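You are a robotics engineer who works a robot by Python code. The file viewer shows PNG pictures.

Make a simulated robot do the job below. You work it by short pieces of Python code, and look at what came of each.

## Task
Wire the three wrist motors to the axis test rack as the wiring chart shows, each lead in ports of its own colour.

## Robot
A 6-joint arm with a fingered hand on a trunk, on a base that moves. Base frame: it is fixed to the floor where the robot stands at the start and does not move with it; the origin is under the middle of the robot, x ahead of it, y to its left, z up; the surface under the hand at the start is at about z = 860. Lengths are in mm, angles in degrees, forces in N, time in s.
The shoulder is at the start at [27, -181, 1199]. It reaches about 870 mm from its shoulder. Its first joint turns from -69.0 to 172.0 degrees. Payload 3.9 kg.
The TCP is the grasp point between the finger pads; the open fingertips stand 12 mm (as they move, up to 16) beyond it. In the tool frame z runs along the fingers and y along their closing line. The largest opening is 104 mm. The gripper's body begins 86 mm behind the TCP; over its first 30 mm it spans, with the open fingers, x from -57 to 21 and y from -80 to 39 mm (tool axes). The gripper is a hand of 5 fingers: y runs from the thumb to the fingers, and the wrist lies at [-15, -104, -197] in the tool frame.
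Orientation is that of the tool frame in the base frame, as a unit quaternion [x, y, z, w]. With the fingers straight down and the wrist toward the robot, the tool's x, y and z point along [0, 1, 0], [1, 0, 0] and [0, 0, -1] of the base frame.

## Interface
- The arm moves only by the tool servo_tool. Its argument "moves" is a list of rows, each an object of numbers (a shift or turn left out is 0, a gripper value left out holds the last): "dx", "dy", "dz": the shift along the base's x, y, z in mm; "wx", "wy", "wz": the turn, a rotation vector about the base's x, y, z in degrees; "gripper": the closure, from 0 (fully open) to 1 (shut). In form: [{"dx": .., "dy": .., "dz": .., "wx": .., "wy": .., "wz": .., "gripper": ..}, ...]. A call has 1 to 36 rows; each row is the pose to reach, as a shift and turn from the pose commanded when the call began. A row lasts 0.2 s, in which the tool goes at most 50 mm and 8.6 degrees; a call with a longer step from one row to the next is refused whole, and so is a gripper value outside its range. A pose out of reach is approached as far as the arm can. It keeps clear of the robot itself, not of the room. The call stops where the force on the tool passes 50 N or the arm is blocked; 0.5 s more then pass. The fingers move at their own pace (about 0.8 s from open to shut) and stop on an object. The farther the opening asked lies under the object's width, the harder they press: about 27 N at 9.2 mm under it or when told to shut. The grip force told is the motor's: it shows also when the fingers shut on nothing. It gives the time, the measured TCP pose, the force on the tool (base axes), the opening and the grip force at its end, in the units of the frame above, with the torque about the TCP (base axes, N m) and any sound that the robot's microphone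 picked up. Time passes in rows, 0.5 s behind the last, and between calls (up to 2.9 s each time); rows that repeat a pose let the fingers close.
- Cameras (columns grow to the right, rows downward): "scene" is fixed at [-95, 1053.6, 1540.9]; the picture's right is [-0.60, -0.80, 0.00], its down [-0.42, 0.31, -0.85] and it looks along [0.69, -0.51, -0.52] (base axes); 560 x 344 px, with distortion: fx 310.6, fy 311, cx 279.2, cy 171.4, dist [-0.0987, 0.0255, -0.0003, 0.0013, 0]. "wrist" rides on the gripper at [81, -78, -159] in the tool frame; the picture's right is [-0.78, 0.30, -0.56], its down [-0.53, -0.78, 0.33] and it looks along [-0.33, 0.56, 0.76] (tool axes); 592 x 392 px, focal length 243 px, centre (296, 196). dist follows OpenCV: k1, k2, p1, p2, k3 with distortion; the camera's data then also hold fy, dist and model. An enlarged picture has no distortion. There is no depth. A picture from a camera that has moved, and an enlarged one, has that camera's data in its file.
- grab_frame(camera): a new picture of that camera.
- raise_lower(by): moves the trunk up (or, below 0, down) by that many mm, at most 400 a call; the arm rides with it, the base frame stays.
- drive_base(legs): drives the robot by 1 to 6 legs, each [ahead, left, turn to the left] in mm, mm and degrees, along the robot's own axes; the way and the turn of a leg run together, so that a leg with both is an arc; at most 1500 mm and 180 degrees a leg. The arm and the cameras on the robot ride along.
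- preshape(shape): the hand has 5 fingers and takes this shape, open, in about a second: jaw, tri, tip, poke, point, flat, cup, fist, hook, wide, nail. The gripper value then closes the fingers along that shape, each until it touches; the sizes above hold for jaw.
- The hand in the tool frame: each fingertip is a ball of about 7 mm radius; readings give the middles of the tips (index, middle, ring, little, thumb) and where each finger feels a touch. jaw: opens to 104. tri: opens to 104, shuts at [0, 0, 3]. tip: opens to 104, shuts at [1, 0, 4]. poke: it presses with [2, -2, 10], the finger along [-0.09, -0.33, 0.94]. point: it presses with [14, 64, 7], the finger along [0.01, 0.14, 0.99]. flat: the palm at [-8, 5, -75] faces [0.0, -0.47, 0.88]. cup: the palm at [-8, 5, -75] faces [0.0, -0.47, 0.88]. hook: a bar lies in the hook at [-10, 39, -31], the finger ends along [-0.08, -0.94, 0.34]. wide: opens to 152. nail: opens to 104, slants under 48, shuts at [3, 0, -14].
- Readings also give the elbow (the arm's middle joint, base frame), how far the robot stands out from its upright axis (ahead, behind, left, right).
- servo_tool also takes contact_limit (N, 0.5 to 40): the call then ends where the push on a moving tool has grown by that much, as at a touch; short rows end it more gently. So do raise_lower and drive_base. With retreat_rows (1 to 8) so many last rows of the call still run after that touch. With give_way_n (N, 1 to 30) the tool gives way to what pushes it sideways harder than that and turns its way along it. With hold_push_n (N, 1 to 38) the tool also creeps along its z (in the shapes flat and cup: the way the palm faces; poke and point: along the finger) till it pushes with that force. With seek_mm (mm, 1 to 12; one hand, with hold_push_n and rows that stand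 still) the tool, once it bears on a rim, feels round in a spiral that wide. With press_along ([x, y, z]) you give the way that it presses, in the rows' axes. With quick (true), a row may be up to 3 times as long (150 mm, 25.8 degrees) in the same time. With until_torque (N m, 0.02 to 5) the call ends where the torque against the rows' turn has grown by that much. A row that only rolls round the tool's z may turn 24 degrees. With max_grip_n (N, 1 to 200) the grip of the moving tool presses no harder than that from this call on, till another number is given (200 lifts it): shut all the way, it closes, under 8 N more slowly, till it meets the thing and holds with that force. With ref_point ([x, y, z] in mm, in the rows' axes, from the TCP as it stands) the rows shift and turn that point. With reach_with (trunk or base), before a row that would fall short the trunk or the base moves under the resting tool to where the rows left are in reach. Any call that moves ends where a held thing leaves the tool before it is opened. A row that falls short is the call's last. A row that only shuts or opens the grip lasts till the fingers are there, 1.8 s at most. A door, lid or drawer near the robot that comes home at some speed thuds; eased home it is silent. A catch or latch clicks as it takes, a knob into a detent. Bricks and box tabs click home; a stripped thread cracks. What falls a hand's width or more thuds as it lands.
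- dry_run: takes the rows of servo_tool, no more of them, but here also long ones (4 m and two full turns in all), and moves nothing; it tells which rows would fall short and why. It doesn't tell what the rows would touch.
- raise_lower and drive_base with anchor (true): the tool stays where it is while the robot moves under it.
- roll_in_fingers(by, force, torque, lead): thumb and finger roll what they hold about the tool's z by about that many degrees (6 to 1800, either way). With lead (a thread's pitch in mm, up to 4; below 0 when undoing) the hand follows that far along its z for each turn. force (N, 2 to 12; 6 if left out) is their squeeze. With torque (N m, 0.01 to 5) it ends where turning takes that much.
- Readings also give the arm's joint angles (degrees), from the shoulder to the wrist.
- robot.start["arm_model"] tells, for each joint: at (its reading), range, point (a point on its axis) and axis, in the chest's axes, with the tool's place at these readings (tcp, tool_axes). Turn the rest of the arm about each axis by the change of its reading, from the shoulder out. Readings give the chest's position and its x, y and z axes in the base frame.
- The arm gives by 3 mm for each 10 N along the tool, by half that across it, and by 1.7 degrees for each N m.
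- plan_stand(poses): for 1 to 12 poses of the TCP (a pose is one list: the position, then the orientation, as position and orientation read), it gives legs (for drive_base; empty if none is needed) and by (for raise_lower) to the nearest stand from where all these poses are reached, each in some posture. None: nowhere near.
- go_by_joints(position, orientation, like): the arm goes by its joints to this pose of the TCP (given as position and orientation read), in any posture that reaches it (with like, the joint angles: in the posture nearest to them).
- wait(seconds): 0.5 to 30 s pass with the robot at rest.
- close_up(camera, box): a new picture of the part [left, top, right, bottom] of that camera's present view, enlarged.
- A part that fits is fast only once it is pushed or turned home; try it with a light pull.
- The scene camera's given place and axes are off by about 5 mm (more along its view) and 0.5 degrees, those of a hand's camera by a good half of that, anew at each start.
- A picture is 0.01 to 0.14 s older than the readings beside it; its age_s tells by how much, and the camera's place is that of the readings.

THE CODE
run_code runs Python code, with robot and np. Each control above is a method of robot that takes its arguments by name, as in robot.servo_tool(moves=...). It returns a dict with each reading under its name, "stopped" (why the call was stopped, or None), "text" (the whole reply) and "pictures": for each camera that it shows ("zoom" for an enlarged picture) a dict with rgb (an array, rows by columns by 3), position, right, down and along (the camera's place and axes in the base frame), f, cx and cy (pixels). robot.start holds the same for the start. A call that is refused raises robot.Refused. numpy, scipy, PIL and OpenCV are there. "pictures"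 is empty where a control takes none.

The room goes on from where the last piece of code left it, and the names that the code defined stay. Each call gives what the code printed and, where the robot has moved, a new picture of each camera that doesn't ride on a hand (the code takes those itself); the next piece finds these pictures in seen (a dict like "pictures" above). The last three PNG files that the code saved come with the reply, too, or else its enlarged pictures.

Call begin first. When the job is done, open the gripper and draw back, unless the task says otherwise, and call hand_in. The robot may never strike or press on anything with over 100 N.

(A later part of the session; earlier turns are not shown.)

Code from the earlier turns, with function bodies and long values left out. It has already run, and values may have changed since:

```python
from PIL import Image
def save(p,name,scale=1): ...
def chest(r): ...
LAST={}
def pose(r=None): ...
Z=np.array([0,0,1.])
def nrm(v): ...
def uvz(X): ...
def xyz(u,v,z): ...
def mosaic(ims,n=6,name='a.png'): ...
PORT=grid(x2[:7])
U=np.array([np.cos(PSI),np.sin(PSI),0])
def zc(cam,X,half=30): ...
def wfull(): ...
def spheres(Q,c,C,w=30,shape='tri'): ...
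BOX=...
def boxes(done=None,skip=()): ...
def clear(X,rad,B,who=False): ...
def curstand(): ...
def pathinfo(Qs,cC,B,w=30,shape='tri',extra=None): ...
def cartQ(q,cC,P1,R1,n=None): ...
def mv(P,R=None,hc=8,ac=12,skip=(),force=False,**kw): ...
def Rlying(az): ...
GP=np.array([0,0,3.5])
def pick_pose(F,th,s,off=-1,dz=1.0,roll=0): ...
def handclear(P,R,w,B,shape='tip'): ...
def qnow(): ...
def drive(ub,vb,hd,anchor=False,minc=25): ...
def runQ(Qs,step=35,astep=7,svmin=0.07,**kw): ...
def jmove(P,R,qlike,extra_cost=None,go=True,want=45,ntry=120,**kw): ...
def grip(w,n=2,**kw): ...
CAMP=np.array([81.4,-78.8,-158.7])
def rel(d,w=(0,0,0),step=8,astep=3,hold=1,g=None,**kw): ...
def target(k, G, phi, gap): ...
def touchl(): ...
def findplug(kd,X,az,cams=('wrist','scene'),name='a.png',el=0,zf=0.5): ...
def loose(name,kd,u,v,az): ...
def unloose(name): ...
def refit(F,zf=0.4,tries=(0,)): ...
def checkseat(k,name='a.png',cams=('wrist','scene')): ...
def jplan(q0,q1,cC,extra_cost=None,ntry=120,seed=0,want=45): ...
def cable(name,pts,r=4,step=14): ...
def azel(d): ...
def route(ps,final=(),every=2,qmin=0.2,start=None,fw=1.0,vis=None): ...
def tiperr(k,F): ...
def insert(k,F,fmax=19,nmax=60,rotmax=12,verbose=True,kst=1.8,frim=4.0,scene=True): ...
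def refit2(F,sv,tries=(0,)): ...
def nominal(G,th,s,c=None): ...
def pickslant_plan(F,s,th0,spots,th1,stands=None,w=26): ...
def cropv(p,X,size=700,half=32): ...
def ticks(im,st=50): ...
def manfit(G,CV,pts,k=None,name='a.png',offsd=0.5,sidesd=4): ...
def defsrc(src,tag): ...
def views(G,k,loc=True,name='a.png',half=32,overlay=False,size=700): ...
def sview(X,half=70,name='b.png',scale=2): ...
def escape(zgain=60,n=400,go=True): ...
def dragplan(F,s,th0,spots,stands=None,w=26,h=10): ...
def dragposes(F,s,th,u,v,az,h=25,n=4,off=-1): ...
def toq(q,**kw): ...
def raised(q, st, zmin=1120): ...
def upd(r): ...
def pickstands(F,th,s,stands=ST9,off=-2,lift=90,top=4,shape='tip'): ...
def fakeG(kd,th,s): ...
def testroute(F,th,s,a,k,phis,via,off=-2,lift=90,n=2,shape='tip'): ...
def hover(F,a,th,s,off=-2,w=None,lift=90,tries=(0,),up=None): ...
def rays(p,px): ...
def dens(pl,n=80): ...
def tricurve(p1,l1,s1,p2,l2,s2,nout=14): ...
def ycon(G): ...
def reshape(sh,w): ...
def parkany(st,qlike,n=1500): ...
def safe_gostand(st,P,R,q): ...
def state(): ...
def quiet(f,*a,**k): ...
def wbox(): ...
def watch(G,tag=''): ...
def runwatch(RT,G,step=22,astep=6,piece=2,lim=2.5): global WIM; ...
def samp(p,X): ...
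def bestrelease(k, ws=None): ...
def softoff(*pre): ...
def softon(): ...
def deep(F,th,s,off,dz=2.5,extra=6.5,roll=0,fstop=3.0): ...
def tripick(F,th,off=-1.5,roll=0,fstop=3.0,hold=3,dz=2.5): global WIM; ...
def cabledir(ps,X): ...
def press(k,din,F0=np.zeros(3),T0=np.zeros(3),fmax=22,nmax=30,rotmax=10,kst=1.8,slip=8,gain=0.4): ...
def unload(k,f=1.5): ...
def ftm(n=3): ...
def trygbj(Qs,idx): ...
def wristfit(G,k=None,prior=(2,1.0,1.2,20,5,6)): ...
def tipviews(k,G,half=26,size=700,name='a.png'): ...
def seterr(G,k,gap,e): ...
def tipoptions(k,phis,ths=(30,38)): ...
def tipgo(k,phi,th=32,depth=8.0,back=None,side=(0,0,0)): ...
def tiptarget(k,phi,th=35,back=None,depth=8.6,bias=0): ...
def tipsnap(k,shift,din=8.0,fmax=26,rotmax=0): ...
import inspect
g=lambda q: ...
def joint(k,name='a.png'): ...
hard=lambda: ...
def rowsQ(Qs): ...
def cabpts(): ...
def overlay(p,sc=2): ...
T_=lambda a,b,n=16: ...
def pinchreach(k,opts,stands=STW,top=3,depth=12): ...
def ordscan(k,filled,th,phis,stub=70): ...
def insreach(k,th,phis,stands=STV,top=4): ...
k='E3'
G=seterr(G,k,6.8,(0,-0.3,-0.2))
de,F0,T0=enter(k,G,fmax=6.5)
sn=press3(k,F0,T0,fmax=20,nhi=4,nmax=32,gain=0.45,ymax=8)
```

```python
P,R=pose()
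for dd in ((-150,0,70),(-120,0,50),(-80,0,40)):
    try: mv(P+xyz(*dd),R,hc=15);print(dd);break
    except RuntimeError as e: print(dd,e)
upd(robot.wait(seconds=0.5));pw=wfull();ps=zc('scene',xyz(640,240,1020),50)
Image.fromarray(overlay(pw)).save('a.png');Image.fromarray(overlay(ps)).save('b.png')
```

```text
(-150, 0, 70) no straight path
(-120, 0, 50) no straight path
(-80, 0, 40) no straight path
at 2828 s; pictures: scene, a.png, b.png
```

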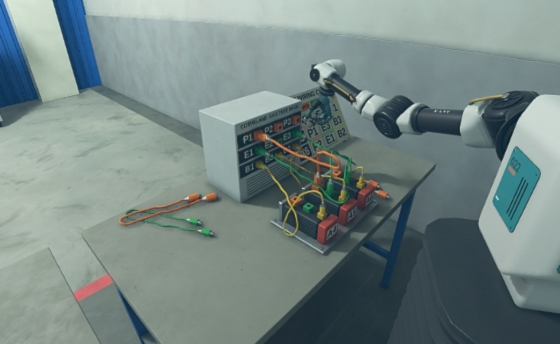

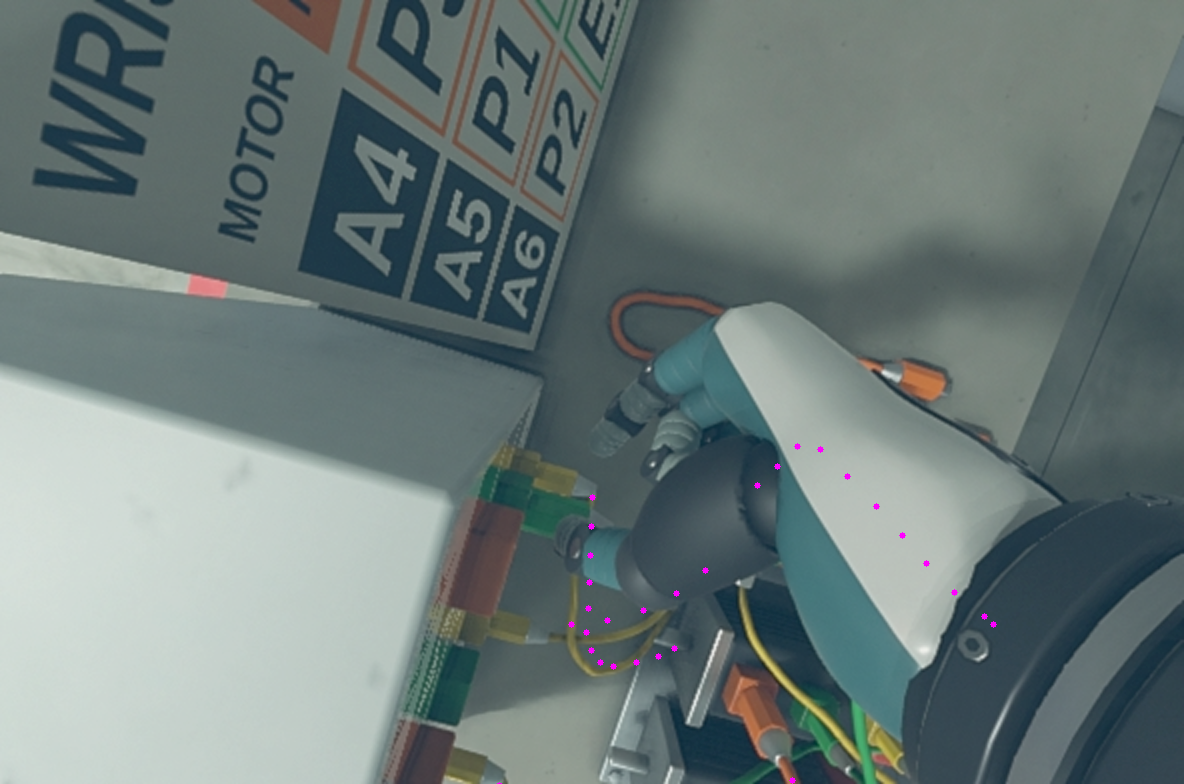

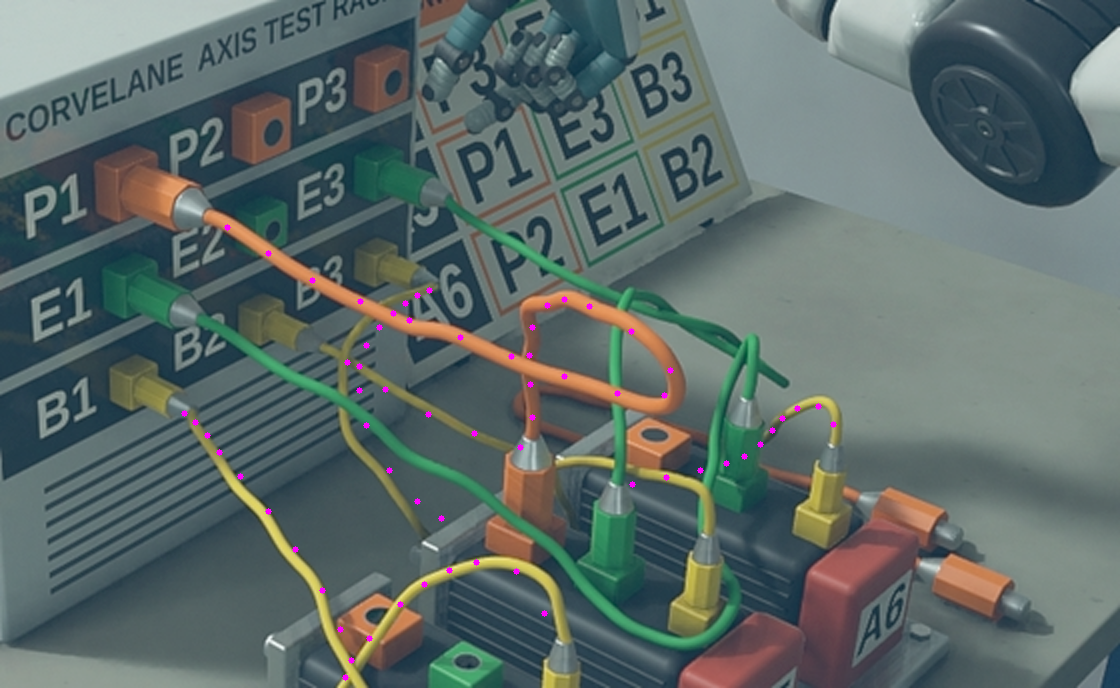

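```python
softon()
cable('A5E',[(556,302,1000),(556,295,1080),(570,220,1070),(570,120,1020),(560,60,990),(610,120,1015),(700,170,1040),(762,177,1044)],r=18)
F=findplug('E',xyz(775,661,870),208,cams=('scene',),zf=0.2,name='a.png');unloose('g1a');unloose('g1b');loose('g1a','E',848,656,208)
STP=[(u,v,h,z) for u in (40,120) for v in (500,575,650,725,800) for h in (0,15,30,42) for z in (1110,1220,1335) if not(u==120 and h>30)]
for th in (25,): A,P,R=pickstands(F,th,1,stands=STP,off=-3,shape='tip',top=10)
```

```text
plug [775.2 660.1 870. ] (-151.9, -0.8) off [0. 0. 0.] cost 5
th 25 s 1 (18.1, 'Lg1a2', 10) 0
at 2828 s; pictures: a.png
```

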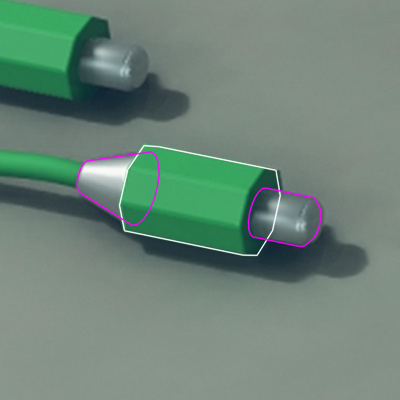

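```python
defsrc('''
def dragslant(F,th0,th1,spots,stands,off=-3,top=3,s=1):
    P1,R1=pick_pose(F,th0,s,off=off);az0=azel(F['R'][:,0])[0];out=[]
    for (u,v,az) in spots:
        az=az0+((az-az0+180)%360-180);F2=dict(kd=F['kd'],c=xyz(u,v,870),R=Rlying(az));Fm=dict(kd=F['kd'],c=(F['c']+F2['c'])/2,R=Rlying((az+az0)/2))
        P2,R2=pick_pose(F2,th0,s,off=off);Pm,Rm=pick_pose(Fm,th0,s,off=off);P3,R3=pick_pose(F2,th1,s,off=off)
        A=chain([(P1+Z*80,R1),(P1,R1),(Pm,Rm),(P2,R2),(P3,R3),(P3+Z*80,R3)],stands,qmin=0.2)
        print((u,v,round(az)),handclear(P3,R3,30,boxes(skip=('table',)),'tip')[:2],len(A),[(a['st'],round(float(a['qual']),2),a['qs'][1].round().astype(int).tolist(),a['qs'][4].round().astype(int).tolist()) for a in A[:top]]);out.append((F2,A))
    return out
''','ds')
o=dragslant(F,-5,26,[(640,700,175),(620,680,150),(650,700,130),(620,640,190)],STP)
```

```text
(640, 700, -185) (107.9, 'Lg1a2') 0 []
(620, 680, -210) (81.8, 'CA4B_7') 0 []
(650, 700, -230) (87.9, 'CA4B_20') 0 []
(620, 640, -170) (93.1, 'rack') 0 []
at 2828 s; pictures: none, as the robot has not moved
```

```python
for s,th in ((1,-5),(1,-20),(1,-35),(-1,0),(-1,-20),(-1,20)): A,P,R=pickstands(F,th,s,stands=STP,off=-2,shape='tip',top=3)
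```

```text
th -5 s 1 (27.7, 'Lg1a2', 10) 0
th -20 s 1 (30.1, 'Lg1a2', 8) 14
    (120, 800, 30, 1335) 0.55 [33.0, 36.0, 51.0, 71.0, -87.0, -118.0]
    (40, 800, 42, 1220) 0.55 [38.0, 56.0, 49.0, 84.0, -93.0, -112.0]
    (40, 725, 42, 1220) 0.42 [39.0, 50.0, 57.0, 79.0, -90.0, -104.0]
th -35 s 1 (30.2, 'Lg1a2', 8) 16
    (40, 800, 30, 1220) 0.93 [42.0, 43.0, 55.0, 80.0, -86.0, -121.0]
    (120, 800, 15, 1335) 0.79 [44.0, 21.0, 42.0, 64.0, -82.0, -136.0]
    (40, 725, 30, 1220) 0.7 [43.0, 36.0, 61.0, 72.0, -84.0, -113.0]
th 0 s -1 (24.9, 'Lg1a2', 2) 26
    (40, 800, 42, 1335) 0.8 [34.0, 27.0, 44.0, -15.0, -80.0, 91.0]
    (40, 800, 42, 1110) 0.78 [-30.0, 126.0, 97.0, 84.0, -68.0, 132.0]
    (120, 725, 15, 1335) 0.71 [47.0, -0.0, 43.0, 144.0, 83.0, -101.0]
th -20 s -1 (28.9, 'Lg1a2', 1) 36
    (40, 800, 42, 1335) 1.17 [15.0, 30.0, 66.0, -11.0, -71.0, 108.0]
    (40, 800, 42, 1110) 1.06 [-17.0, 114.0, 89.0, -112.0, 64.0, -49.0]
    (40, 800, 15, 1220) 0.94 [46.0, 1.0, 56.0, -32.0, -74.0, 85.0]
th 20 s -1 (20.4, 'Lg1a2', 2) 1
    (40, 800, 42, 1110) 0.36 [-51.0, 138.0, 49.0, -64.0, 78.0, -98.0]
at 2828 s; pictures: none, as the robot has not moved
```

```python
STP2=[(u,v,h,z) for u in (-40,40,120) for v in (575,650,725,800) for h in (15,30,42) for z in (1220,1335) if not(u==120 and h>30)]
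for (u,v,az) in ((600,760,170),(560,740,185),(560,700,165),(600,720,150),(520,760,195)):
    Fx=dict(kd='E',c=xyz(u,v,870),R=Rlying(az));print((u,v,az),end=' ');A,P,R=pickstands(Fx,25,1,stands=STP2,off=-3,shape='tip',top=2)
o=dragslant(F,-20,-20,[(600,760,170),(560,740,185),(560,700,165),(600,720,150)],STP2,off=-2,s=-1,top=2)
```

```text
(600, 760, 170) th 25 s 1 (156.7, 'Lg1a2', 45) 39
    (40, 800, 42, 1335) 1.1 [12.0, 45.0, 73.0, 87.0, -82.0, -45.0]
    (40, 800, 42, 1335) 0.92 [16.0, 44.0, 45.0, -92.0, 83.0, 110.0]
(560, 740, 185) th 25 s 1 (175.1, 'CA4B_20', 47) 19
    (40, 800, 42, 1335) 0.96 [9.0, 46.0, 77.0, 89.0, -91.0, -54.0]
    (40, 800, 42, 1335) 0.84 [13.0, 45.0, 50.0, -94.0, 92.0, 102.0]
(560, 700, 165) th 25 s 1 (101.8, 'CA4B_20', 47) 45
    (-40, 575, 42, 1335) 0.99 [37.0, 24.0, 51.0, 62.0, -82.0, -42.0]
    (-40, 650, 42, 1335) 1.05 [28.0, 33.0, 59.0, 71.0, -83.0, -43.0]
(600, 720, 150) th 25 s 1 (109.8, 'CA4B_20', 47) 49
    (-40, 575, 42, 1335) 1.0 [40.0, 23.0, 47.0, 58.0, -71.0, -33.0]
    (-40, 650, 42, 1335) 1.33 [31.0, 32.0, 56.0, 67.0, -73.0, -33.0]
(520, 760, 195) th 25 s 1 (204.8, 'CA4B_18', 47) 15
    (40, 800, 42, 1335) 0.75 [7.0, 42.0, 85.0, 85.0, -96.0, -54.0]
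    (40, 800, 42, 1335) 0.65 [10.0, 42.0, 58.0, -98.0, 96.0, 101.0]
(600, 760, -190) (219.1, 'table2') 0 []
(560, 740, -175) (209.2, 'CA4B_14') 0 []
(560, 700, -195) (174.7, 'CA4B_14') 0 []
(600, 720, -210) (195.9, 'CA4B_15') 0 []
at 2828 s; pictures: none, as the robot has not moved
```

```python
A,P,R=pickstands(F,-20,-1,stands=STP,off=-2,shape='tip',top=0);a=[x for x in A if x['st']==(40,800,42,1335) and x['qs'][0][4]<0][0]
for (u,v,az,th) in ((580,730,172,-20),(580,730,172,0),(580,740,182,0),(570,750,188,-10)):
    ps=[]
    for t in np.arange(1,5)/4:
        P_,R_=pick_pose(dict(kd='E',c=F['c']+(xyz(u,v,870)-F['c'])*t,R=Rlying(208+(az-208)*t)),-20+(th+20)*t,-1,off=-2);ps.append((P_+Z*8,R_))
    print((u,v,az,th),end=' ');RT=route(ps,[(P_+Z*90,R_)],start=(np.array(a['st'],float),a['qs'][1],(P,R)))
```

```text
th -20 s -1 (28.9, 'Lg1a2', 1) 36
(580, 730, 172, -20) route 0.39 path 0.40 final 0.40 [(0, [20.0, 800.0, 42.0, 1270.0]), (2, [-110.0, 725.0, 42.0, 1270.0]), (4, [-110.0, 725.0, 42.0, 1340.0])] [  41.   10.   51.  -32. -105.  134.]
(580, 730, 172, 0) route dies at 3
(580, 740, 182, 0) route dies at 2
(570, 750, 188, -10) route 0.58 path 0.33 final 0.68 [(0, [20.0, 800.0, 42.0, 1270.0]), (2, [-110.0, 725.0, 42.0, 1270.0]), (4, [-110.0, 800.0, 30.0, 1340.0])] [ 43.   4.  52. -35. -98. 109.]
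at 2828 s; pictures: none, as the robot has not moved
```

```python
DPL=[]
for th0 in (-30,-22):
  A,P,R=pickstands(F,th0,1,stands=STP,off=-3,shape='tip',top=0)
  for a in [x for x in A if x['qs'][0][4]<0][:2]:
    for (u,v,az) in ((610,720,165),(620,700,150)):
      ps=[]
      for t in np.arange(1,5)/4:
        P_,R_=pick_pose(dict(kd='E',c=F['c']+(xyz(u,v,870)-F['c'])*t,R=Rlying(208+(az-208)*t)),th0,1,off=-3);ps.append((P_+Z*6,R_))
      Fx=dict(kd='E',c=xyz(u,v,870),R=Rlying(az));fin=[pick_pose(Fx,t,1,off=-3) for t in (0,26)];fin.append((fin[-1][0]+Z*80,fin[-1][1]))
      print(th0,a['st'],round(a['qual'],2),(u,v,az),end=' ');RT=route(ps,fin,start=(np.array(a['st'],float),a['qs'][1],(P,R)))
      if RT: DPL.append((RT['sc'],th0,a,(u,v,az),RT))
```

```text
th -30 s 1 (29.3, 'Lg1a2', 8) 22
-30 (40, 725, 30, 1220) 0.76 (610, 720, 165) route 1.52 path 0.70 final 1.34 [(0, [80.0, 800.0, 30.0, 1270.0]), (2, [20.0, 800.0, 42.0, 1340.0])] [ 10.  58.  75. 100. -81. -39.]
-30 (40, 725, 30, 1220) 0.76 (620, 700, 150) route 1.52 path 0.70 final 1.08 [(0, [80.0, 800.0, 30.0, 1270.0]), (4, [20.0, 800.0, 30.0, 1270.0])] [ 25.  48.  83.  86. -88. -20.]
-30 (120, 725, 15, 1335) 0.68 (610, 720, 165) route 1.53 path 0.70 final 1.34 [(0, [80.0, 725.0, 30.0, 1340.0]), (2, [20.0, 800.0, 42.0, 1340.0])] [ 10.  58.  75. 100. -81. -39.]
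-30 (120, 725, 15, 1335) 0.68 (620, 700, 150) route 1.51 path 0.70 final 1.12 [(0, [80.0, 725.0, 30.0, 1340.0]), (2, [-40.0, 800.0, 42.0, 1270.0])] [ 18.  64.  70. 101. -79. -29.]
th -22 s 1 (29.2, 'Lg1a2', 8) 12
-22 (40, 650, 30, 1220) 0.56 (610, 720, 165) route 1.37 path 0.45 final 1.34 [(2, [20.0, 800.0, 42.0, 1340.0])] [ 10.  58.  75. 100. -81. -39.]
-22 (40, 650, 30, 1220) 0.56 (620, 700, 150) route 1.25 path 0.45 final 1.17 [(0, [80.0, 800.0, 30.0, 1270.0]), (4, [20.0, 800.0, 30.0, 1340.0])] [ 24.  42.  73.  80. -86. -30.]
-22 (120, 800, 30, 1335) 0.58 (610, 720, 165) route 1.66 path 0.70 final 1.34 [(4, [20.0, 800.0, 42.0, 1340.0])] [ 10.  58.  75. 100. -81. -39.]
-22 (120, 800, 30, 1335) 0.58 (620, 700, 150) route 1.66 path 0.70 final 1.17 [(2, [20.0, 800.0, 30.0, 1340.0])] [ 24.  42.  73.  80. -86. -30.]
at 2828 s; pictures: none, as the robot has not moved
```

```python
sc,th0,a,spot,RTd=DPL[-1];Fx=dict(kd='E',c=xyz(620,700,870),R=Rlying(150))
P3,R3=pick_pose(Fx,26,1,off=-3);a2=dict(st=tuple(RTd['st']),qs=[RTd['q']])
softoff('A4B','A5P')
RT=testroute(Fx,26,1,a2,'A4E',(0,),[(540,600,990),(450,470,1050),(470,385,1050)],off=-3,lift=80,shape='tip');softon()
if RT:
    P,R=pick_pose(F,th0,1,off=-3);grip(33,2);escape(zgain=80);travel(a['st'],P+Z*90,R,a['qs'][0])
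    mv(P+Z*26,R,hc=1,skip=('table',));upd(robot.wait(seconds=0.5));F2=refit(F);mosaic(F2['ims'],name='a.png')
```

```text
phi 0 (1.2, 'plugA4B', 20)
at 2828 s; pictures: none, as the robot has not moved
```

```python
_fakeG=fakeG
def fakeG(kd,th,s): 
    t=np.radians(th);return nominal(dict(kd=kd),th,s,c=GP+np.array([s*np.cos(t),0,np.sin(t)])*FOFF[0])
FOFF=[6.0];OFF=-6
P,R=pick_pose(F,th0,1,off=OFF);ps=[]
for t in np.arange(1,5)/4:
    P_,R_=pick_pose(dict(kd='E',c=F['c']+(xyz(620,700,870)-F['c'])*t,R=Rlying(208+(150-208)*t)),th0,1,off=OFF);ps.append((P_+Z*6,R_))
fin=[pick_pose(Fx,t,1,off=OFF) for t in (0,36)];fin.append((fin[-1][0]+Z*80,fin[-1][1]))
RTd=route(ps,fin,start=(np.array(a['st'],float),a['qs'][1],(P,R)));a2=dict(st=tuple(RTd['st']),qs=[RTd['q']]);print(handclear(*fin[1],26,boxes(skip=('table',)),'tip'))
softoff('A4B','A5P')
RT=testroute(Fx,35,1,a2,'A4E',(0,),[(540,600,990),(450,470,1050),(470,385,1050)],off=OFF,lift=80,shape='tip');softon()
for gp in (40,15,-13): print(handclear(*target('A4E',fakeG('E',35,1),0,gp),22,boxes(skip=('A4E',)+tuple(n for n in BOX if n.startswith('CA4B'))),'tip'))
```

```text
route 1.61 path 0.70 final 1.06 [(4, [20.0, 800.0, 42.0, 1340.0])] [  8.  61.  67. 109. -77. -33.]
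(86.1, 'CA4B_7', 47)
phi 0 (11.7, 'plugA4B', 20) turn 94 route 1.42 path 0.64 final 1.13 [(0, [20.0, 650.0, 30.0, 1340.0]), (2, [-110.0, 650.0, 15.0, 1340.0])] [  12.   38.   90.   72.  -48. -105.]
     seen True
(-28.2, 'CA5P_8', 44)
(-20.3, 'CA5P_9', 44)
(-4.7, 'CA5P_9', 45)
at 2828 s; pictures: none, as the robot has not moved
```

```python
grip(33,2);escape(zgain=80);travel(a['st'],P+Z*90,R,a['qs'][0])
mv(P+Z*26,R,hc=1,skip=('table',));upd(robot.wait(seconds=0.5));F2=refit(F);mosaic(F2['ims'],name='a.png')
```

```text
escape (array([14.2, 57.3]), array([ 31.7,  70. ,  59.1,  62.9, -79.7, 100.5]), array([-17.2, -60.9,  51.4]), array([  6.4, -12.7,   7.9]))
park at [ 753.4  229.6 1259. ]
path n 18 bad 0 hand 60 arm 165 self 212 sv 0.07 uvz [ 682.   80. 1143.] [ 765.  230. 1259.] q [ 50.  65.  65.  79. -86.  30.]
stop: None | pos [51.1, 354.4, 1432.3] F [-0.5, 0.5, 0.0] T [-0.02, -0.01, -0.01] w 33.0 gf 0.0 q [90.9, 122.6, 0.0, 130.1, -20.8, 106.2, -73.8]
[ 43.6  73.1  65.   84.3 -95.3  41.7]
path n 40 bad 0 hand 87 arm 140 self 45 sv 0.02 uvz [ 110.  230. 1259.] [ 812.  400. 1774.] q [ 53.  63.  62.  76. -87.  29.]
  stepped None [ 71. 106. 116. -19.  82. -62.] [ 71. 106. 116. -19.  82. -62.]
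path n 35 bad 0 hand 87 arm 164 self 56 sv 0.02 uvz [ 182.   70. 1259.] [ 804.  391. 1865.] q [ 52.  64.  63.  77. -86.  29.]
stop: the force on the tool passed its limit at 60 N (the readings are from after the stop); the commanded pose is now the measured one | pos [551.1, 303.2, 1022.0] F [4.7, 4.4, 31.2] T [-0.58, 1.19, -0.11] w 18.6 gf 0.0 q [-50.7, 69.0, 0.0, 107.0, 94.0, 70.1, -31.0]
Traceback (most recent call last):
  File "code407", line 1, in <module>
    grip(33,2);escape(zgain=80);travel(a['st'],P+Z*90,R,a['qs'][0])
                                ~~~~~~^^^^^^^^^^^^^^^^^^^^^^^^^^^^^
  File "code25", line 93, in jmove
    runQ(Qs,**kw);goto(P,R)
    ~~~~^^^^^^^^^
RuntimeError: joint move stopped
at 2855 s; hardest force stop 60 N; pictures: scene
```

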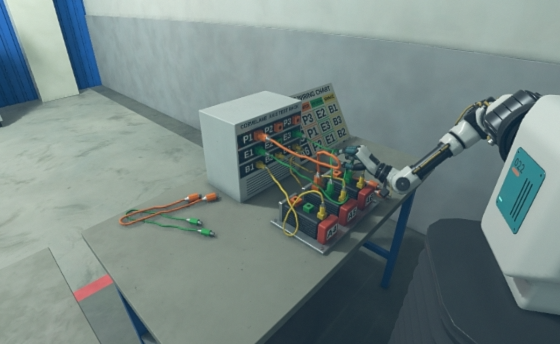

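```python
print(LAST['text']);P,R=pose();print(uvz(P),[uvz(R[:,i]).round(2) for i in range(3)],uvz(LAST['force']),uvz(np.array(LAST['wrist_torque'])*1000))
print(handclear(P,R,LAST['grip_width'],hard(),'tip'),uvz(P+R@CAMP))
X,rad=spheres(qnow()[None],*chest(LAST));print(clear(X[0],rad,boxes(),True))
_=sview(xyz(560,200,980),45,'a.png',2);save(wfull(),'b.png',1.5)
```

```text
clock: 2855.2
position: [551.1, 303.2, 1022.0]
orientation: [0.457, 0.678, 0.475, 0.326]
force: [4.7, 4.4, 31.2]
wrist_torque: [-0.58, 1.19, -0.11]
grip_width: 18.6
grasp_force: 0.0
shape: tip
fingertips: [[0.0, 19.1, 3.9], [-7.7, -2.6, -48.4], [-25.1, -6.9, -54.7], [-36.0, -8.7, -62.2], [1.1, -9.7, 1.5]]
touch: [-, -, -, -, [-3.8, -32.2, -35.3]]
joint angles: [-50.7, 69.0, 0.0, 107.0, 94.0, 70.1, -31.0]
elbow: [200.9, 82.9, 1240.0]
the wrist leant on something, up to 11 N
trunk travel left (down, up): [-439.0, 18.0]
robot x, y, heading: [-63.3, 494.5, 40.2]
stands out: [369.0, 320.0, 287.0, 589.0]
chest position: [-88.6, 473.4, 1335.8]
chest axes: [[0.7644, 0.6448, 0.0005], [-0.6448, 0.7644, 0.0014], [0.0005, -0.0014, 1.0]]
stops so far: 1, the hardest at 60 N
stopped: the force on the tool passed its limit at 60 N (the readings are from after the stop); the commanded pose is now the measured one
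[ 596.1  200.7 1022. ] [array([-0.2,  1. , -0. ]), array([0.3, 0.1, 0.9]), array([ 0.9,  0.2, -0.3])] [ 5.4  3.5 31.2] [-359.9 1274.  -110. ]
(-6.3, 'plugA6E', 11) [ 407.5  245.2 1000.6]
(27.1, 'plugA6B', 19)
at 2857 s; pictures: a.png, b.png
```

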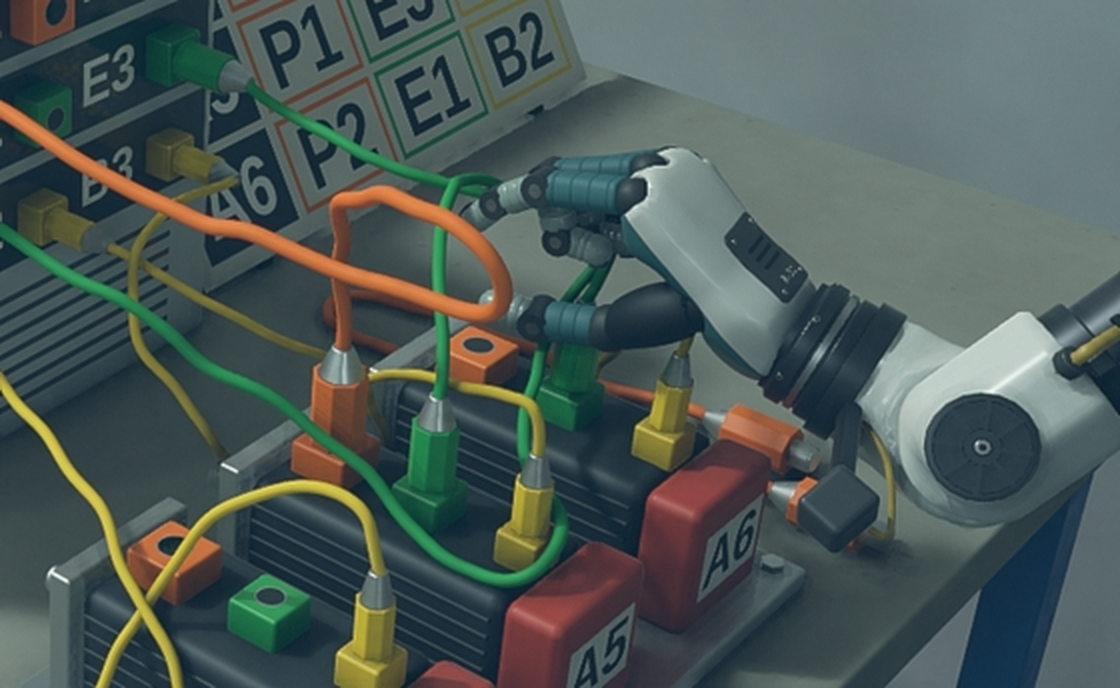

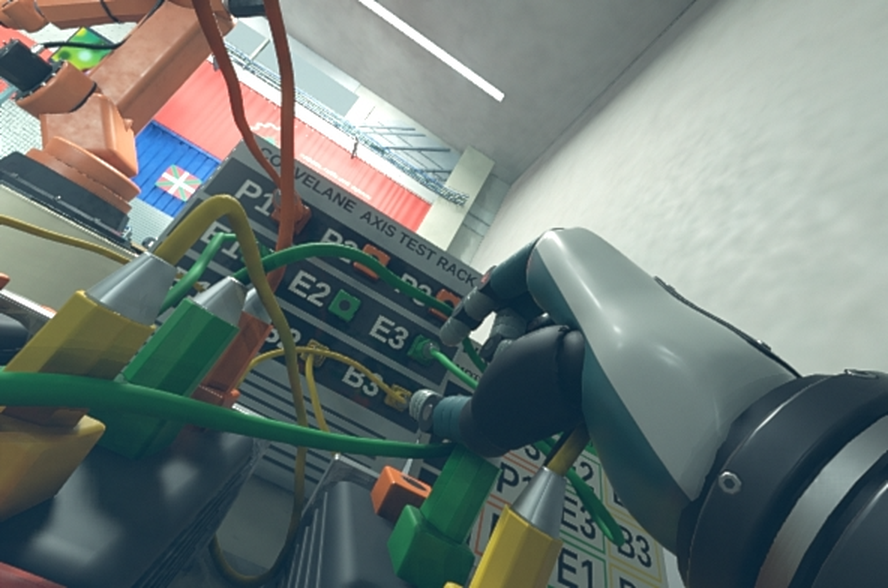

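```python
for dz in (5,6,8,10):
    r=rel(Z*dz,step=4,hold=2);print(r['stopped'],uvz(r.get('mean force',r['force'])),touchl(),[l for l in r['text'].split('\n') if 'leant' in l or 'heard' in l])
    if r['stopped']: break
print(qnow());_=sview(xyz(560,200,990),45,'a.png',2);save(wfull(),'b.png',1.5)
```

```text
None [-0.9 11.6  7.3] ['touch: [-, -, -, -, [-7.5, -36.2, -32.0]]'] []
None [0.1 8.7 2.1] ['touch: [-, -, -, -, [-8.6, -36.5, -32.2]]'] []
None [-0.3  2.1 -0.7] [] []
None [-0.  -0.1  0. ] [] []
[-61.6  84.  110.6 104.1  86.7 -29.8]
at 2863 s; pictures: scene, a.png, b.png
```

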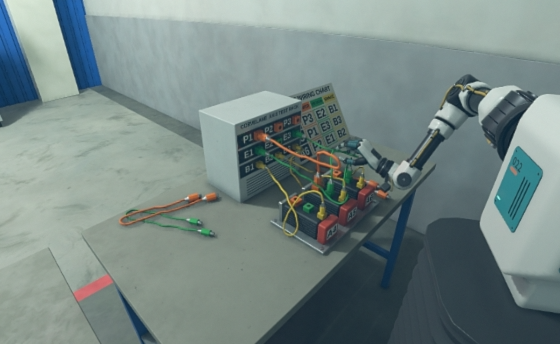

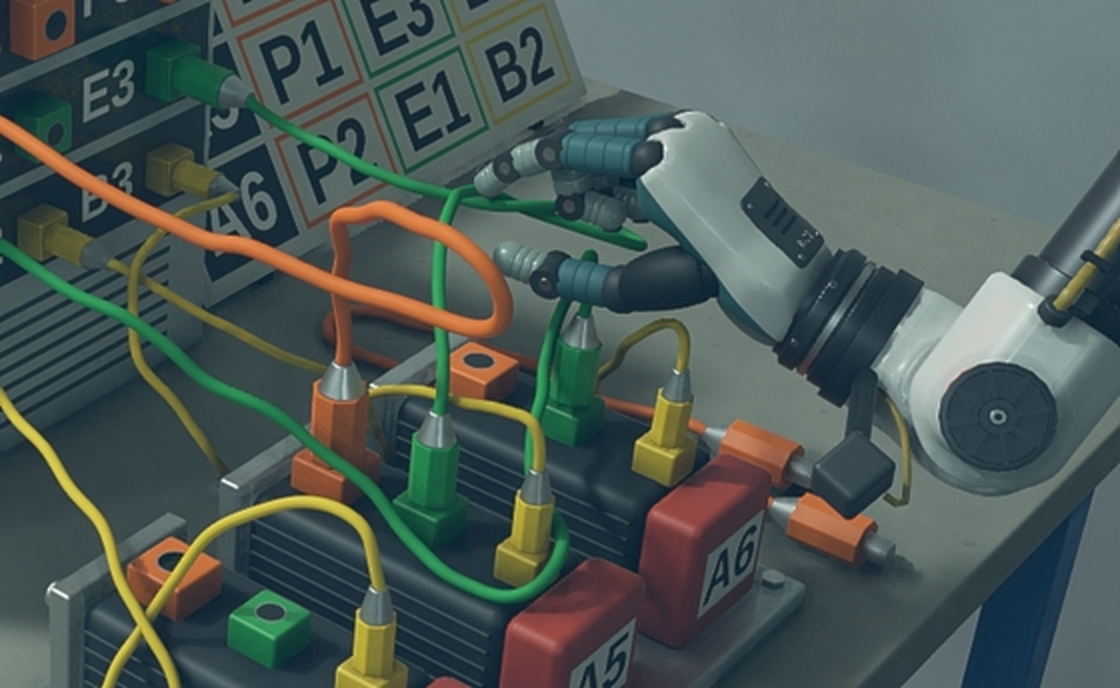

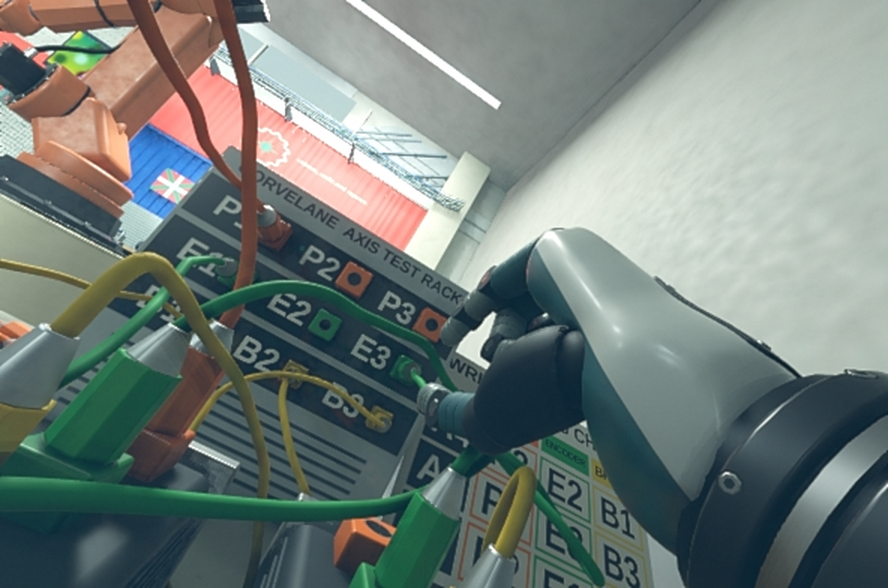

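```python
defsrc('''
def runQ(Qs,step=35,astep=7,svmin=0.07,**kw):
    # servo rows only: the tool always stays on the planned line
    d,sv=detJ(Qs);good=sv>svmin;n=len(Qs);i=0
    while i<n-1:
        j=i
        while j<n-1 and good[j+1] and good[j] and d[j+1]*d[j]>0: j+=1
        fine=j==i
        if fine:
            j=i+1
            while j<n-1 and not(sv[j]>svmin+0.02): j+=1
        Q2=[Qs[i]]
        for a,b in zip(Qs[i:j],Qs[i+1:j+1]):
            m=int(np.abs(b-a).max()/(2.2 if fine else 4.5))+1;Q2+=[a+(b-a)*t/m for t in range(1,m+1)]
        Q2=np.array(Q2);I=pathinfo(Q2,chest(LAST),boxes());p0,R0_=pose();pts=[];pp,RR=p0,R0_
        for P,R in zip(I['P'][1:],I['R'][1:]):
            w=Rot.from_matrix(R@RR.T).as_rotvec();m=int(max(np.linalg.norm(P-pp)/step,np.degrees(np.linalg.norm(w))/astep))+1
            pts+=[(pp+(P-pp)*s,Rot.from_rotvec(w*s).as_matrix()@RR) for s in np.arange(1,m+1)/m];pp,RR=P,R
        for c0 in range(0,len(pts),18):
            ch=pts[c0:c0+18];rows=[dict(zip(('dx','dy','dz','wx','wy','wz'),[float(x) for x in np.r_[P-p0,np.degrees(Rot.from_matrix(R@R0_.T).as_rotvec())]])) for P,R in ch]
            r=upd(robot.servo_tool(moves=rows+rows[-1:],**kw));p0,R0_=ch[-1]
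            if r['stopped']: brief();raise RuntimeError('path stopped')
            if np.linalg.norm(pose()[0]-p0)>15 or 'out of reach' in r['text']: brief();raise RuntimeError('path ended early')
            if np.abs(Q2-qnow()).max(1).min()>22: brief();raise RuntimeError('off posture')
        i=j
def jmove(P,R,qlike,go=True,tries=3,**kw):
    if not go: return _jm(P,R,qlike,go=False,**kw)
    for t in range(tries):
        try: return _jm(P,R,qlike,**kw)
        except RuntimeError as e:
            I=pathinfo(qnow()[None],chest(LAST),boxes(),LAST['grip_width'],shp(),HELD[0])
            if not any(x in str(e) for x in ('ended early','off posture')) or LAST['stopped'] or t==tries-1 or min(I['hand'][0],I['arm'][0])<60: raise
''','rq')
print(_jm.__globals__['runQ'] is runQ)
import re
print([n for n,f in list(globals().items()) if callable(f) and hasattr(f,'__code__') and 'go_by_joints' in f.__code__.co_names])
P,R=pose()
for dd in ((-60,0,10),(-80,0,30),(-60,-40,30),(-100,0,0),(-60,40,30),(-40,0,40)):
    Q=cartQ(qnow(),chest(LAST),P+xyz(*dd),R)
    if Q is None: print(dd,None);continue
    I=pathinfo(Q,chest(LAST),hard(),30,'tip');print(dd,Q[-1].round(),I['hand'].min().round(),I['arm'].min().round(),I['sv'].min().round(2),I['self'].min().round())
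```

```text
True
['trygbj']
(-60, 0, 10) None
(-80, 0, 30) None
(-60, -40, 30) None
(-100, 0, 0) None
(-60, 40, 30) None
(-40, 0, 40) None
at 2863 s; pictures: none, as the robot has not moved
```

```python
s0=curstand();print(s0)
r=upd(robot.raise_lower(by=14,contact_limit=4));print(r['stopped'],uvz(pose()[0]),qnow())
hd=np.radians(s0[2]);du,dv=-90,8
r=upd(robot.drive_base(legs=[[du*np.cos(hd)+dv*np.sin(hd),-du*np.sin(hd)+dv*np.cos(hd),0]],contact_limit=4));print(r['stopped'],uvz(r['force']),uvz(pose()[0]))
_=sview(xyz(540,200,990),45,'a.png',2)
```

```text
(np.float64(25.362092907769078), np.float64(497.98876919398265), np.float64(30.091306257963065), 1336.0)
None [ 595.4  197.2 1058.9] [-62.   84.5 110.6 104.5  87.2 -29.6]
None [-0.4 -0.6  0.3] [ 505.   202.9 1059.5]
at 2867 s; pictures: scene, a.png
```

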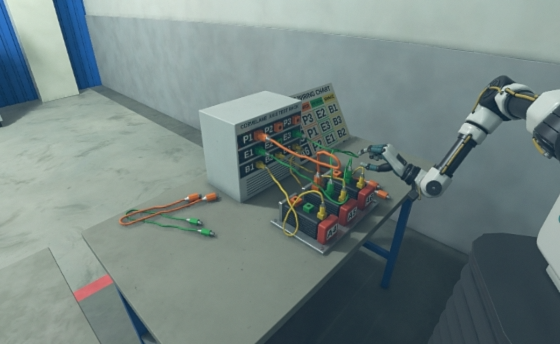

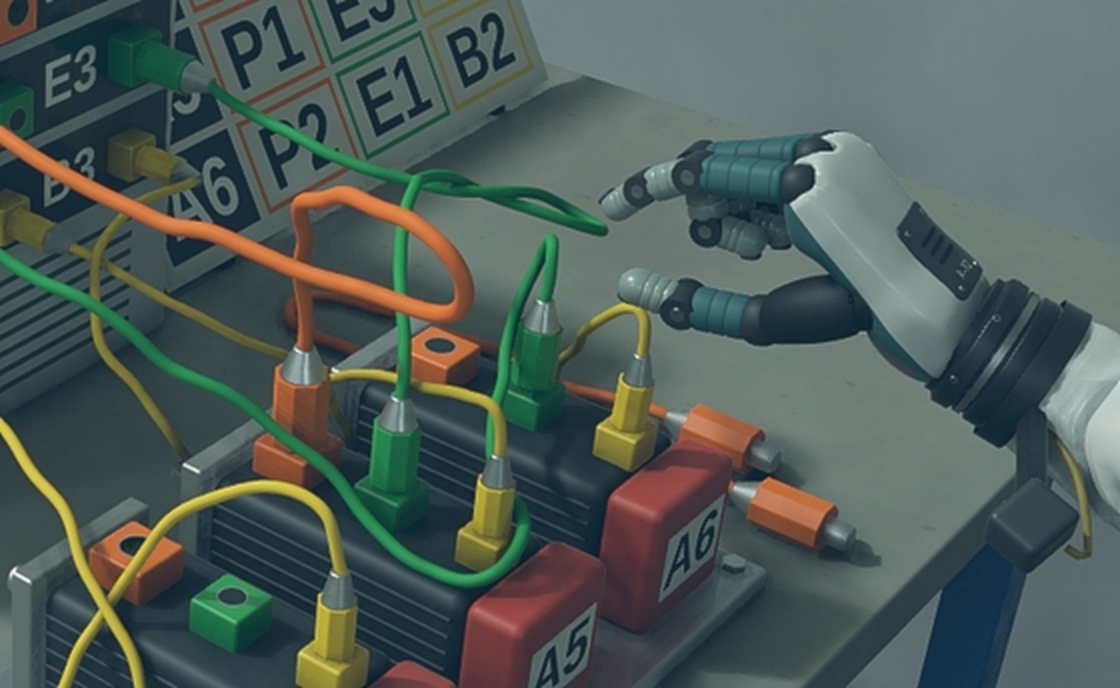

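```python
ims=[g(cropv(zc('wrist',PORT[k]+Z*15,45),PORT[k]+Z*15,600,40)) for k in ('A6E','A6B','A5E')];mosaic(ims,name='a.png')
drive(-260,560,30);print(uvz(pose()[0]),qnow());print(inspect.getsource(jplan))
```

```text
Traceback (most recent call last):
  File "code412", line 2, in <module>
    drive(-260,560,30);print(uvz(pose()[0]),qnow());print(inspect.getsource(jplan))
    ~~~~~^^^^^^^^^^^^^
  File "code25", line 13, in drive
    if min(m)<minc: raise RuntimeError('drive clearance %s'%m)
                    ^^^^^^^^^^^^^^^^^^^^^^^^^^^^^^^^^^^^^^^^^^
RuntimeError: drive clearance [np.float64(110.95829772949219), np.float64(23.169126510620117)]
at 2867 s; pictures: a.png
```

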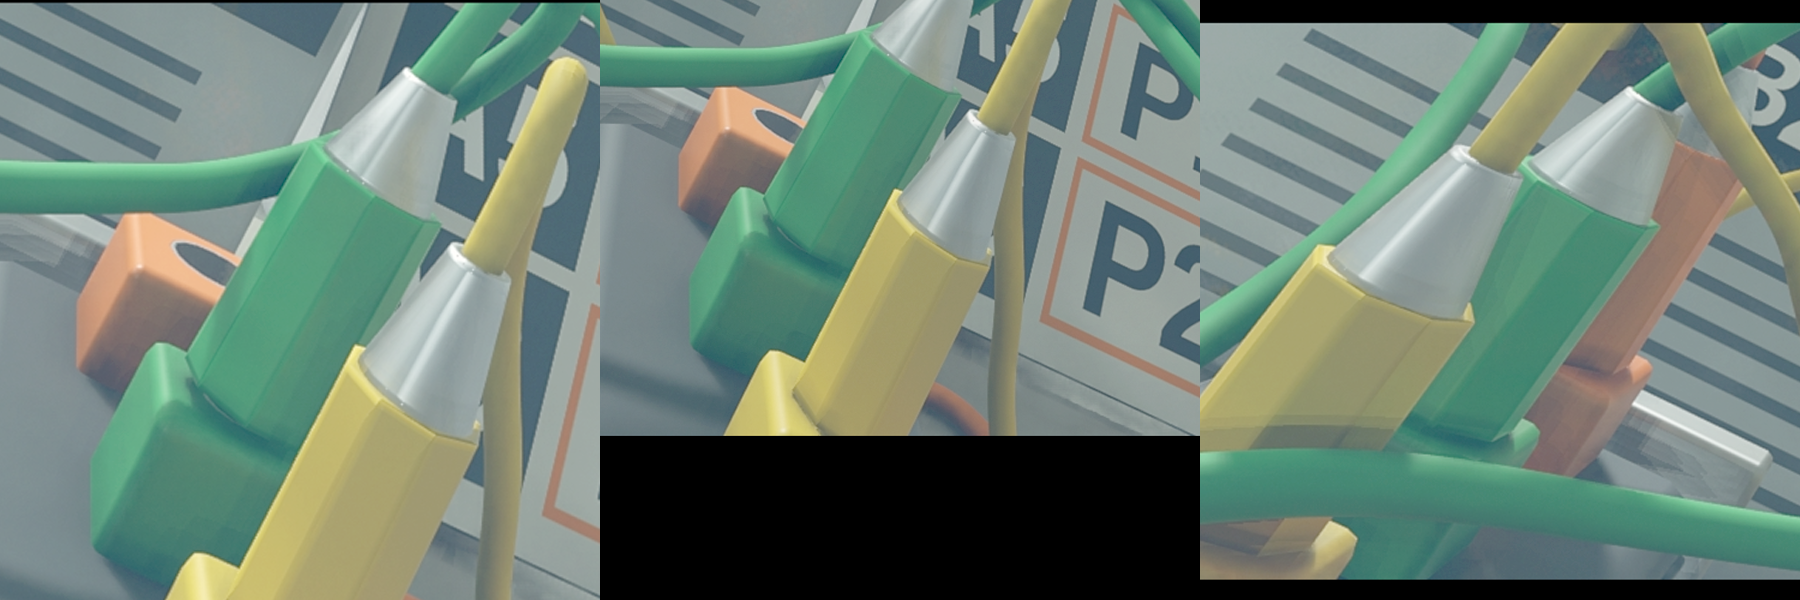

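```python
drive(-260,530,30,minc=15); print(uvz(pose()[0]),qnow())
```

```text
stand [-257.2  522.2   30.1 1348.7]
[ 313.3  223.6 1059. ] [-62.3  84.9 110.5 104.7  87.5 -29.4]
at 2869 s; pictures: scene
```

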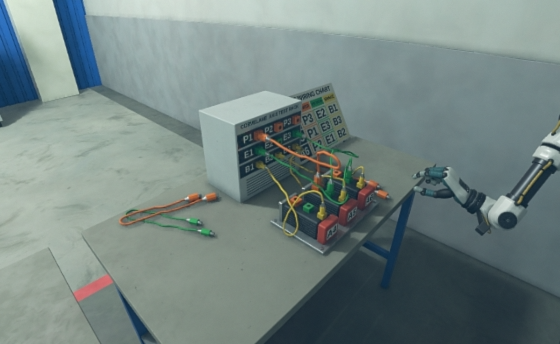

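```python
import inspect
print(qnow(),curstand())
```

```text
[-62.3  84.9 110.5 104.7  87.5 -29.4] (np.float64(-257.22841170022036), np.float64(522.1560343558062), np.float64(30.091306257963065), 1348.7)
at 2869 s; pictures: none, as the robot has not moved
```

```python
print(a['st'],[q.round() for q in a['qs']],uvz(P),th0,OFF,uvz(F['c']),azel(F['R'][:,0]),RTd['sw'],len(RTd['ps']),[uvz(p) for p,_ in RTd['ps']])
```

```text
(120, 800, 30, 1335) [array([  28.,   44.,   71.,   80.,  -91., -104.]), array([  31.,   37.,   53.,   73.,  -86., -118.]), array([  28.,   44.,   71.,   80.,  -91., -104.])] [ 594.9  196.  1044.7] -22 -6 [775.2 660.1 870. ] (-151.9, -0.8) [(4, array([  20.,  800.,   42., 1340.]))] 4 [array([741. , 671.1, 879.9]), array([702.3, 680. , 879.9]), array([663.3, 688.8, 879.9]), array([624.1, 697.7, 879.9])]
at 2869 s; pictures: none, as the robot has not moved
```

```python
cC=chest(LAST)
for qq in ([33,50,80,40,-85,-40],[20,70,110,40,-80,-40],[28,70,115,80,-91,-104],[10,80,120,80,-60,-104]):
    I=pathinfo(np.array([qq],float),cC,boxes());print(qq,uvz(I['P'][0]),I['hand'],I['arm'],I['self'],I['sv'])
    try: jmove(I['P'][0],I['R'][0],qq,go=False,want=110)
    except Exception as e: print(e)
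p=robot.grab_frame(camera='scene')['pictures']['scene'];save(p,'a.png',2)
```

```text
[33, 50, 80, 40, -85, -40] [ 464.6  245.4 1102.3] [41.2] [145.6] [180.3] [0.2]
path n 37 bad 16 hand 42 arm 146 self 173 sv 0.00 uvz [ 310.  223. 1010.] [ 465.  304. 1102.] q [ 33.  50.  80.  40. -85. -40.]
[20, 70, 110, 40, -80, -40] [ 436.4  251.8 1260.9] [138.5] [255.4] [220.] [0.1]
path n 39 bad 0 hand 110 arm 178 self 152 sv 0.00 uvz [ 310.  223. 1061.] [ 438.  484. 1290.] q [ 20.  70. 110.  40. -80. -40.]
[28, 70, 115, 80, -91, -104] [ 377.2  372.3 1247.4] [130.2] [267.8] [220.] [0.1]
path n 38 bad 0 hand 110 arm 186 self 150 sv 0.00 uvz [ 310.  223. 1061.] [ 390.  497. 1247.] q [  28.   70.  115.   80.  -91. -104.]
[10, 80, 120, 80, -60, -104] [ 382.2  416.  1216. ] [108.6] [231.6] [230.3] [0.]
path n 31 bad 0 hand 111 arm 186 self 146 sv 0.01 uvz [ 310.  223. 1061.] [ 382.  499. 1216.] q [  10.   80.  120.   80.  -60. -104.]
at 2869 s; pictures: a.png
```

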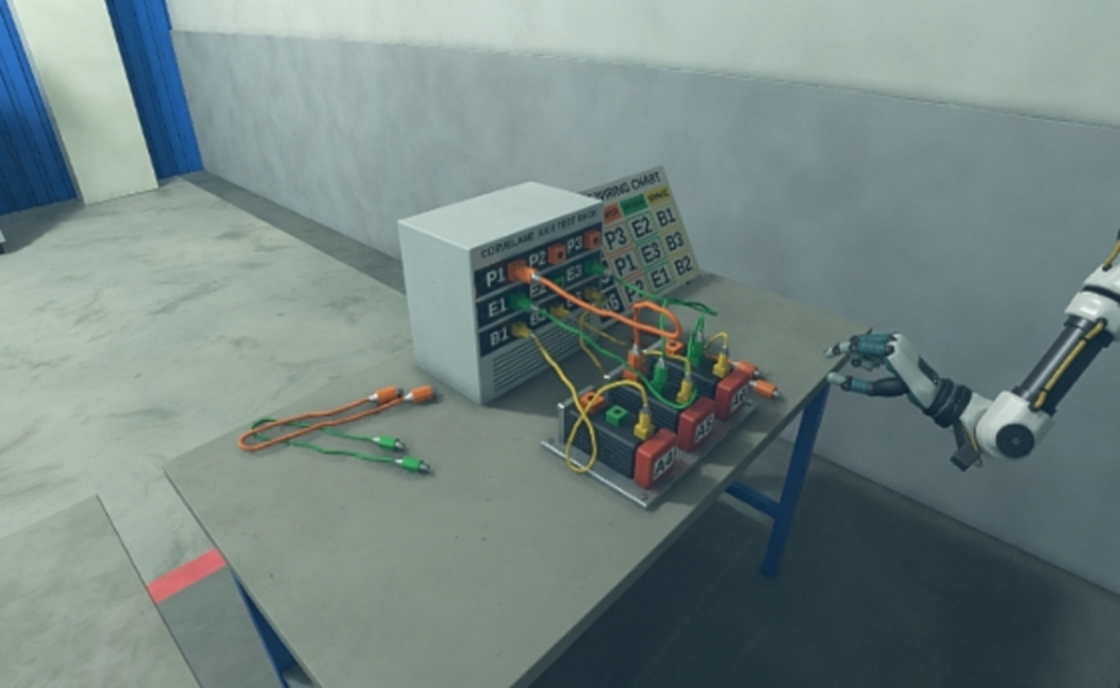

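```python
qq=[28,62,100,80,-91,-104]
I=pathinfo(np.array([qq],float),cC,boxes());print(qq,uvz(I['P'][0]),I['hand'],I['arm'],I['self'],round(I['sv'][0],3))
try: jmove(I['P'][0],I['R'][0],qq,want=100)
except Exception as e: print('ERR',e)
print(qnow(),state(),LAST['text'][-600:])
```

```text
[28, 62, 100, 80, -91, -104] [ 408.7  355.9 1172.8] [67.6] [191.3] [207.] 0.18
path n 38 bad 0 hand 68 arm 165 self 127 sv 0.01 uvz [ 310.  223. 1049.] [ 409.  428. 1173.] q [  28.   62.  100.   80.  -91. -104.]
stop: None | pos [262.4, 473.5, 1050.6] F [0.1, -0.4, 0.2] T [0.01, 0.0, -0.03] w 24.3 gf 0.0 q [-40.2, 92.1, 0.0, 117.1, 102.0, 29.4, -54.5]
path n 26 bad 0 hand 68 arm 164 self 148 sv 0.00 uvz [ 339.  356. 1052.] [ 409.  426. 1173.] q [  27.   63.  100.   81.  -90. -104.]
stop: None | pos [262.3, 473.5, 1050.6] F [-0.2, 0.9, 0.4] T [0.01, -0.01, 0.0] w 24.3 gf 0.0 q [-40.2, 92.1, 0.0, 117.1, 102.0, 29.4, -54.5]
path n 26 bad 0 hand 68 arm 164 self 148 sv 0.00 uvz [ 339.  356. 1052.] [ 409.  426. 1173.] q [  27.   63.  100.   81.  -90. -104.]
stop: None | pos [264.6, 483.4, 1052.6] F [-0.2, -0.7, 0.1] T [0.01, 0.02, 0.0] w 24.3 gf 0.1 q [-29.2, 87.9, 0.0, 115.7, 95.3, 4.3, -59.9]
ERR path ended early
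[-29.2  87.9 115.7  95.3   4.3 -59.9] gf 0.1 w 24.3 I [ 0.  19.1  3.9] M [ -7.7  -2.6 -48.4] T [ -1.1 -19.8   3. ]  [-1.1, -19.8, 3.0]]
joint angles: [-29.2, 87.9, 0.0, 115.7, 95.3, 4.3, -59.9]
elbow: [1.5, 102.5, 1325.1]
out of reach, approached as far as the arm can: row 16 (row 16: the arm can't take that pose from this posture; short by 3.0 mm and 2.0 degrees)
joints allow a turn about the tool's z of: [80.0, 0.0]
trunk travel left (down, up): [-453.0, 4.0]
robot x, y, heading: [-345.6, 468.3, 40.3]
stands out: [500.0, 306.0, 284.0, 583.0]
chest position: [-369.8, 447.8, 1349.7]
chest axes: [[0.7616, 0.6481, -0.0002], [-0.6481, 0.7616, 0.004], [0.0028, -0.003, 1.0]]
stops so far: 1, the hardest at 60 N
at 2884 s; pictures: scene
```

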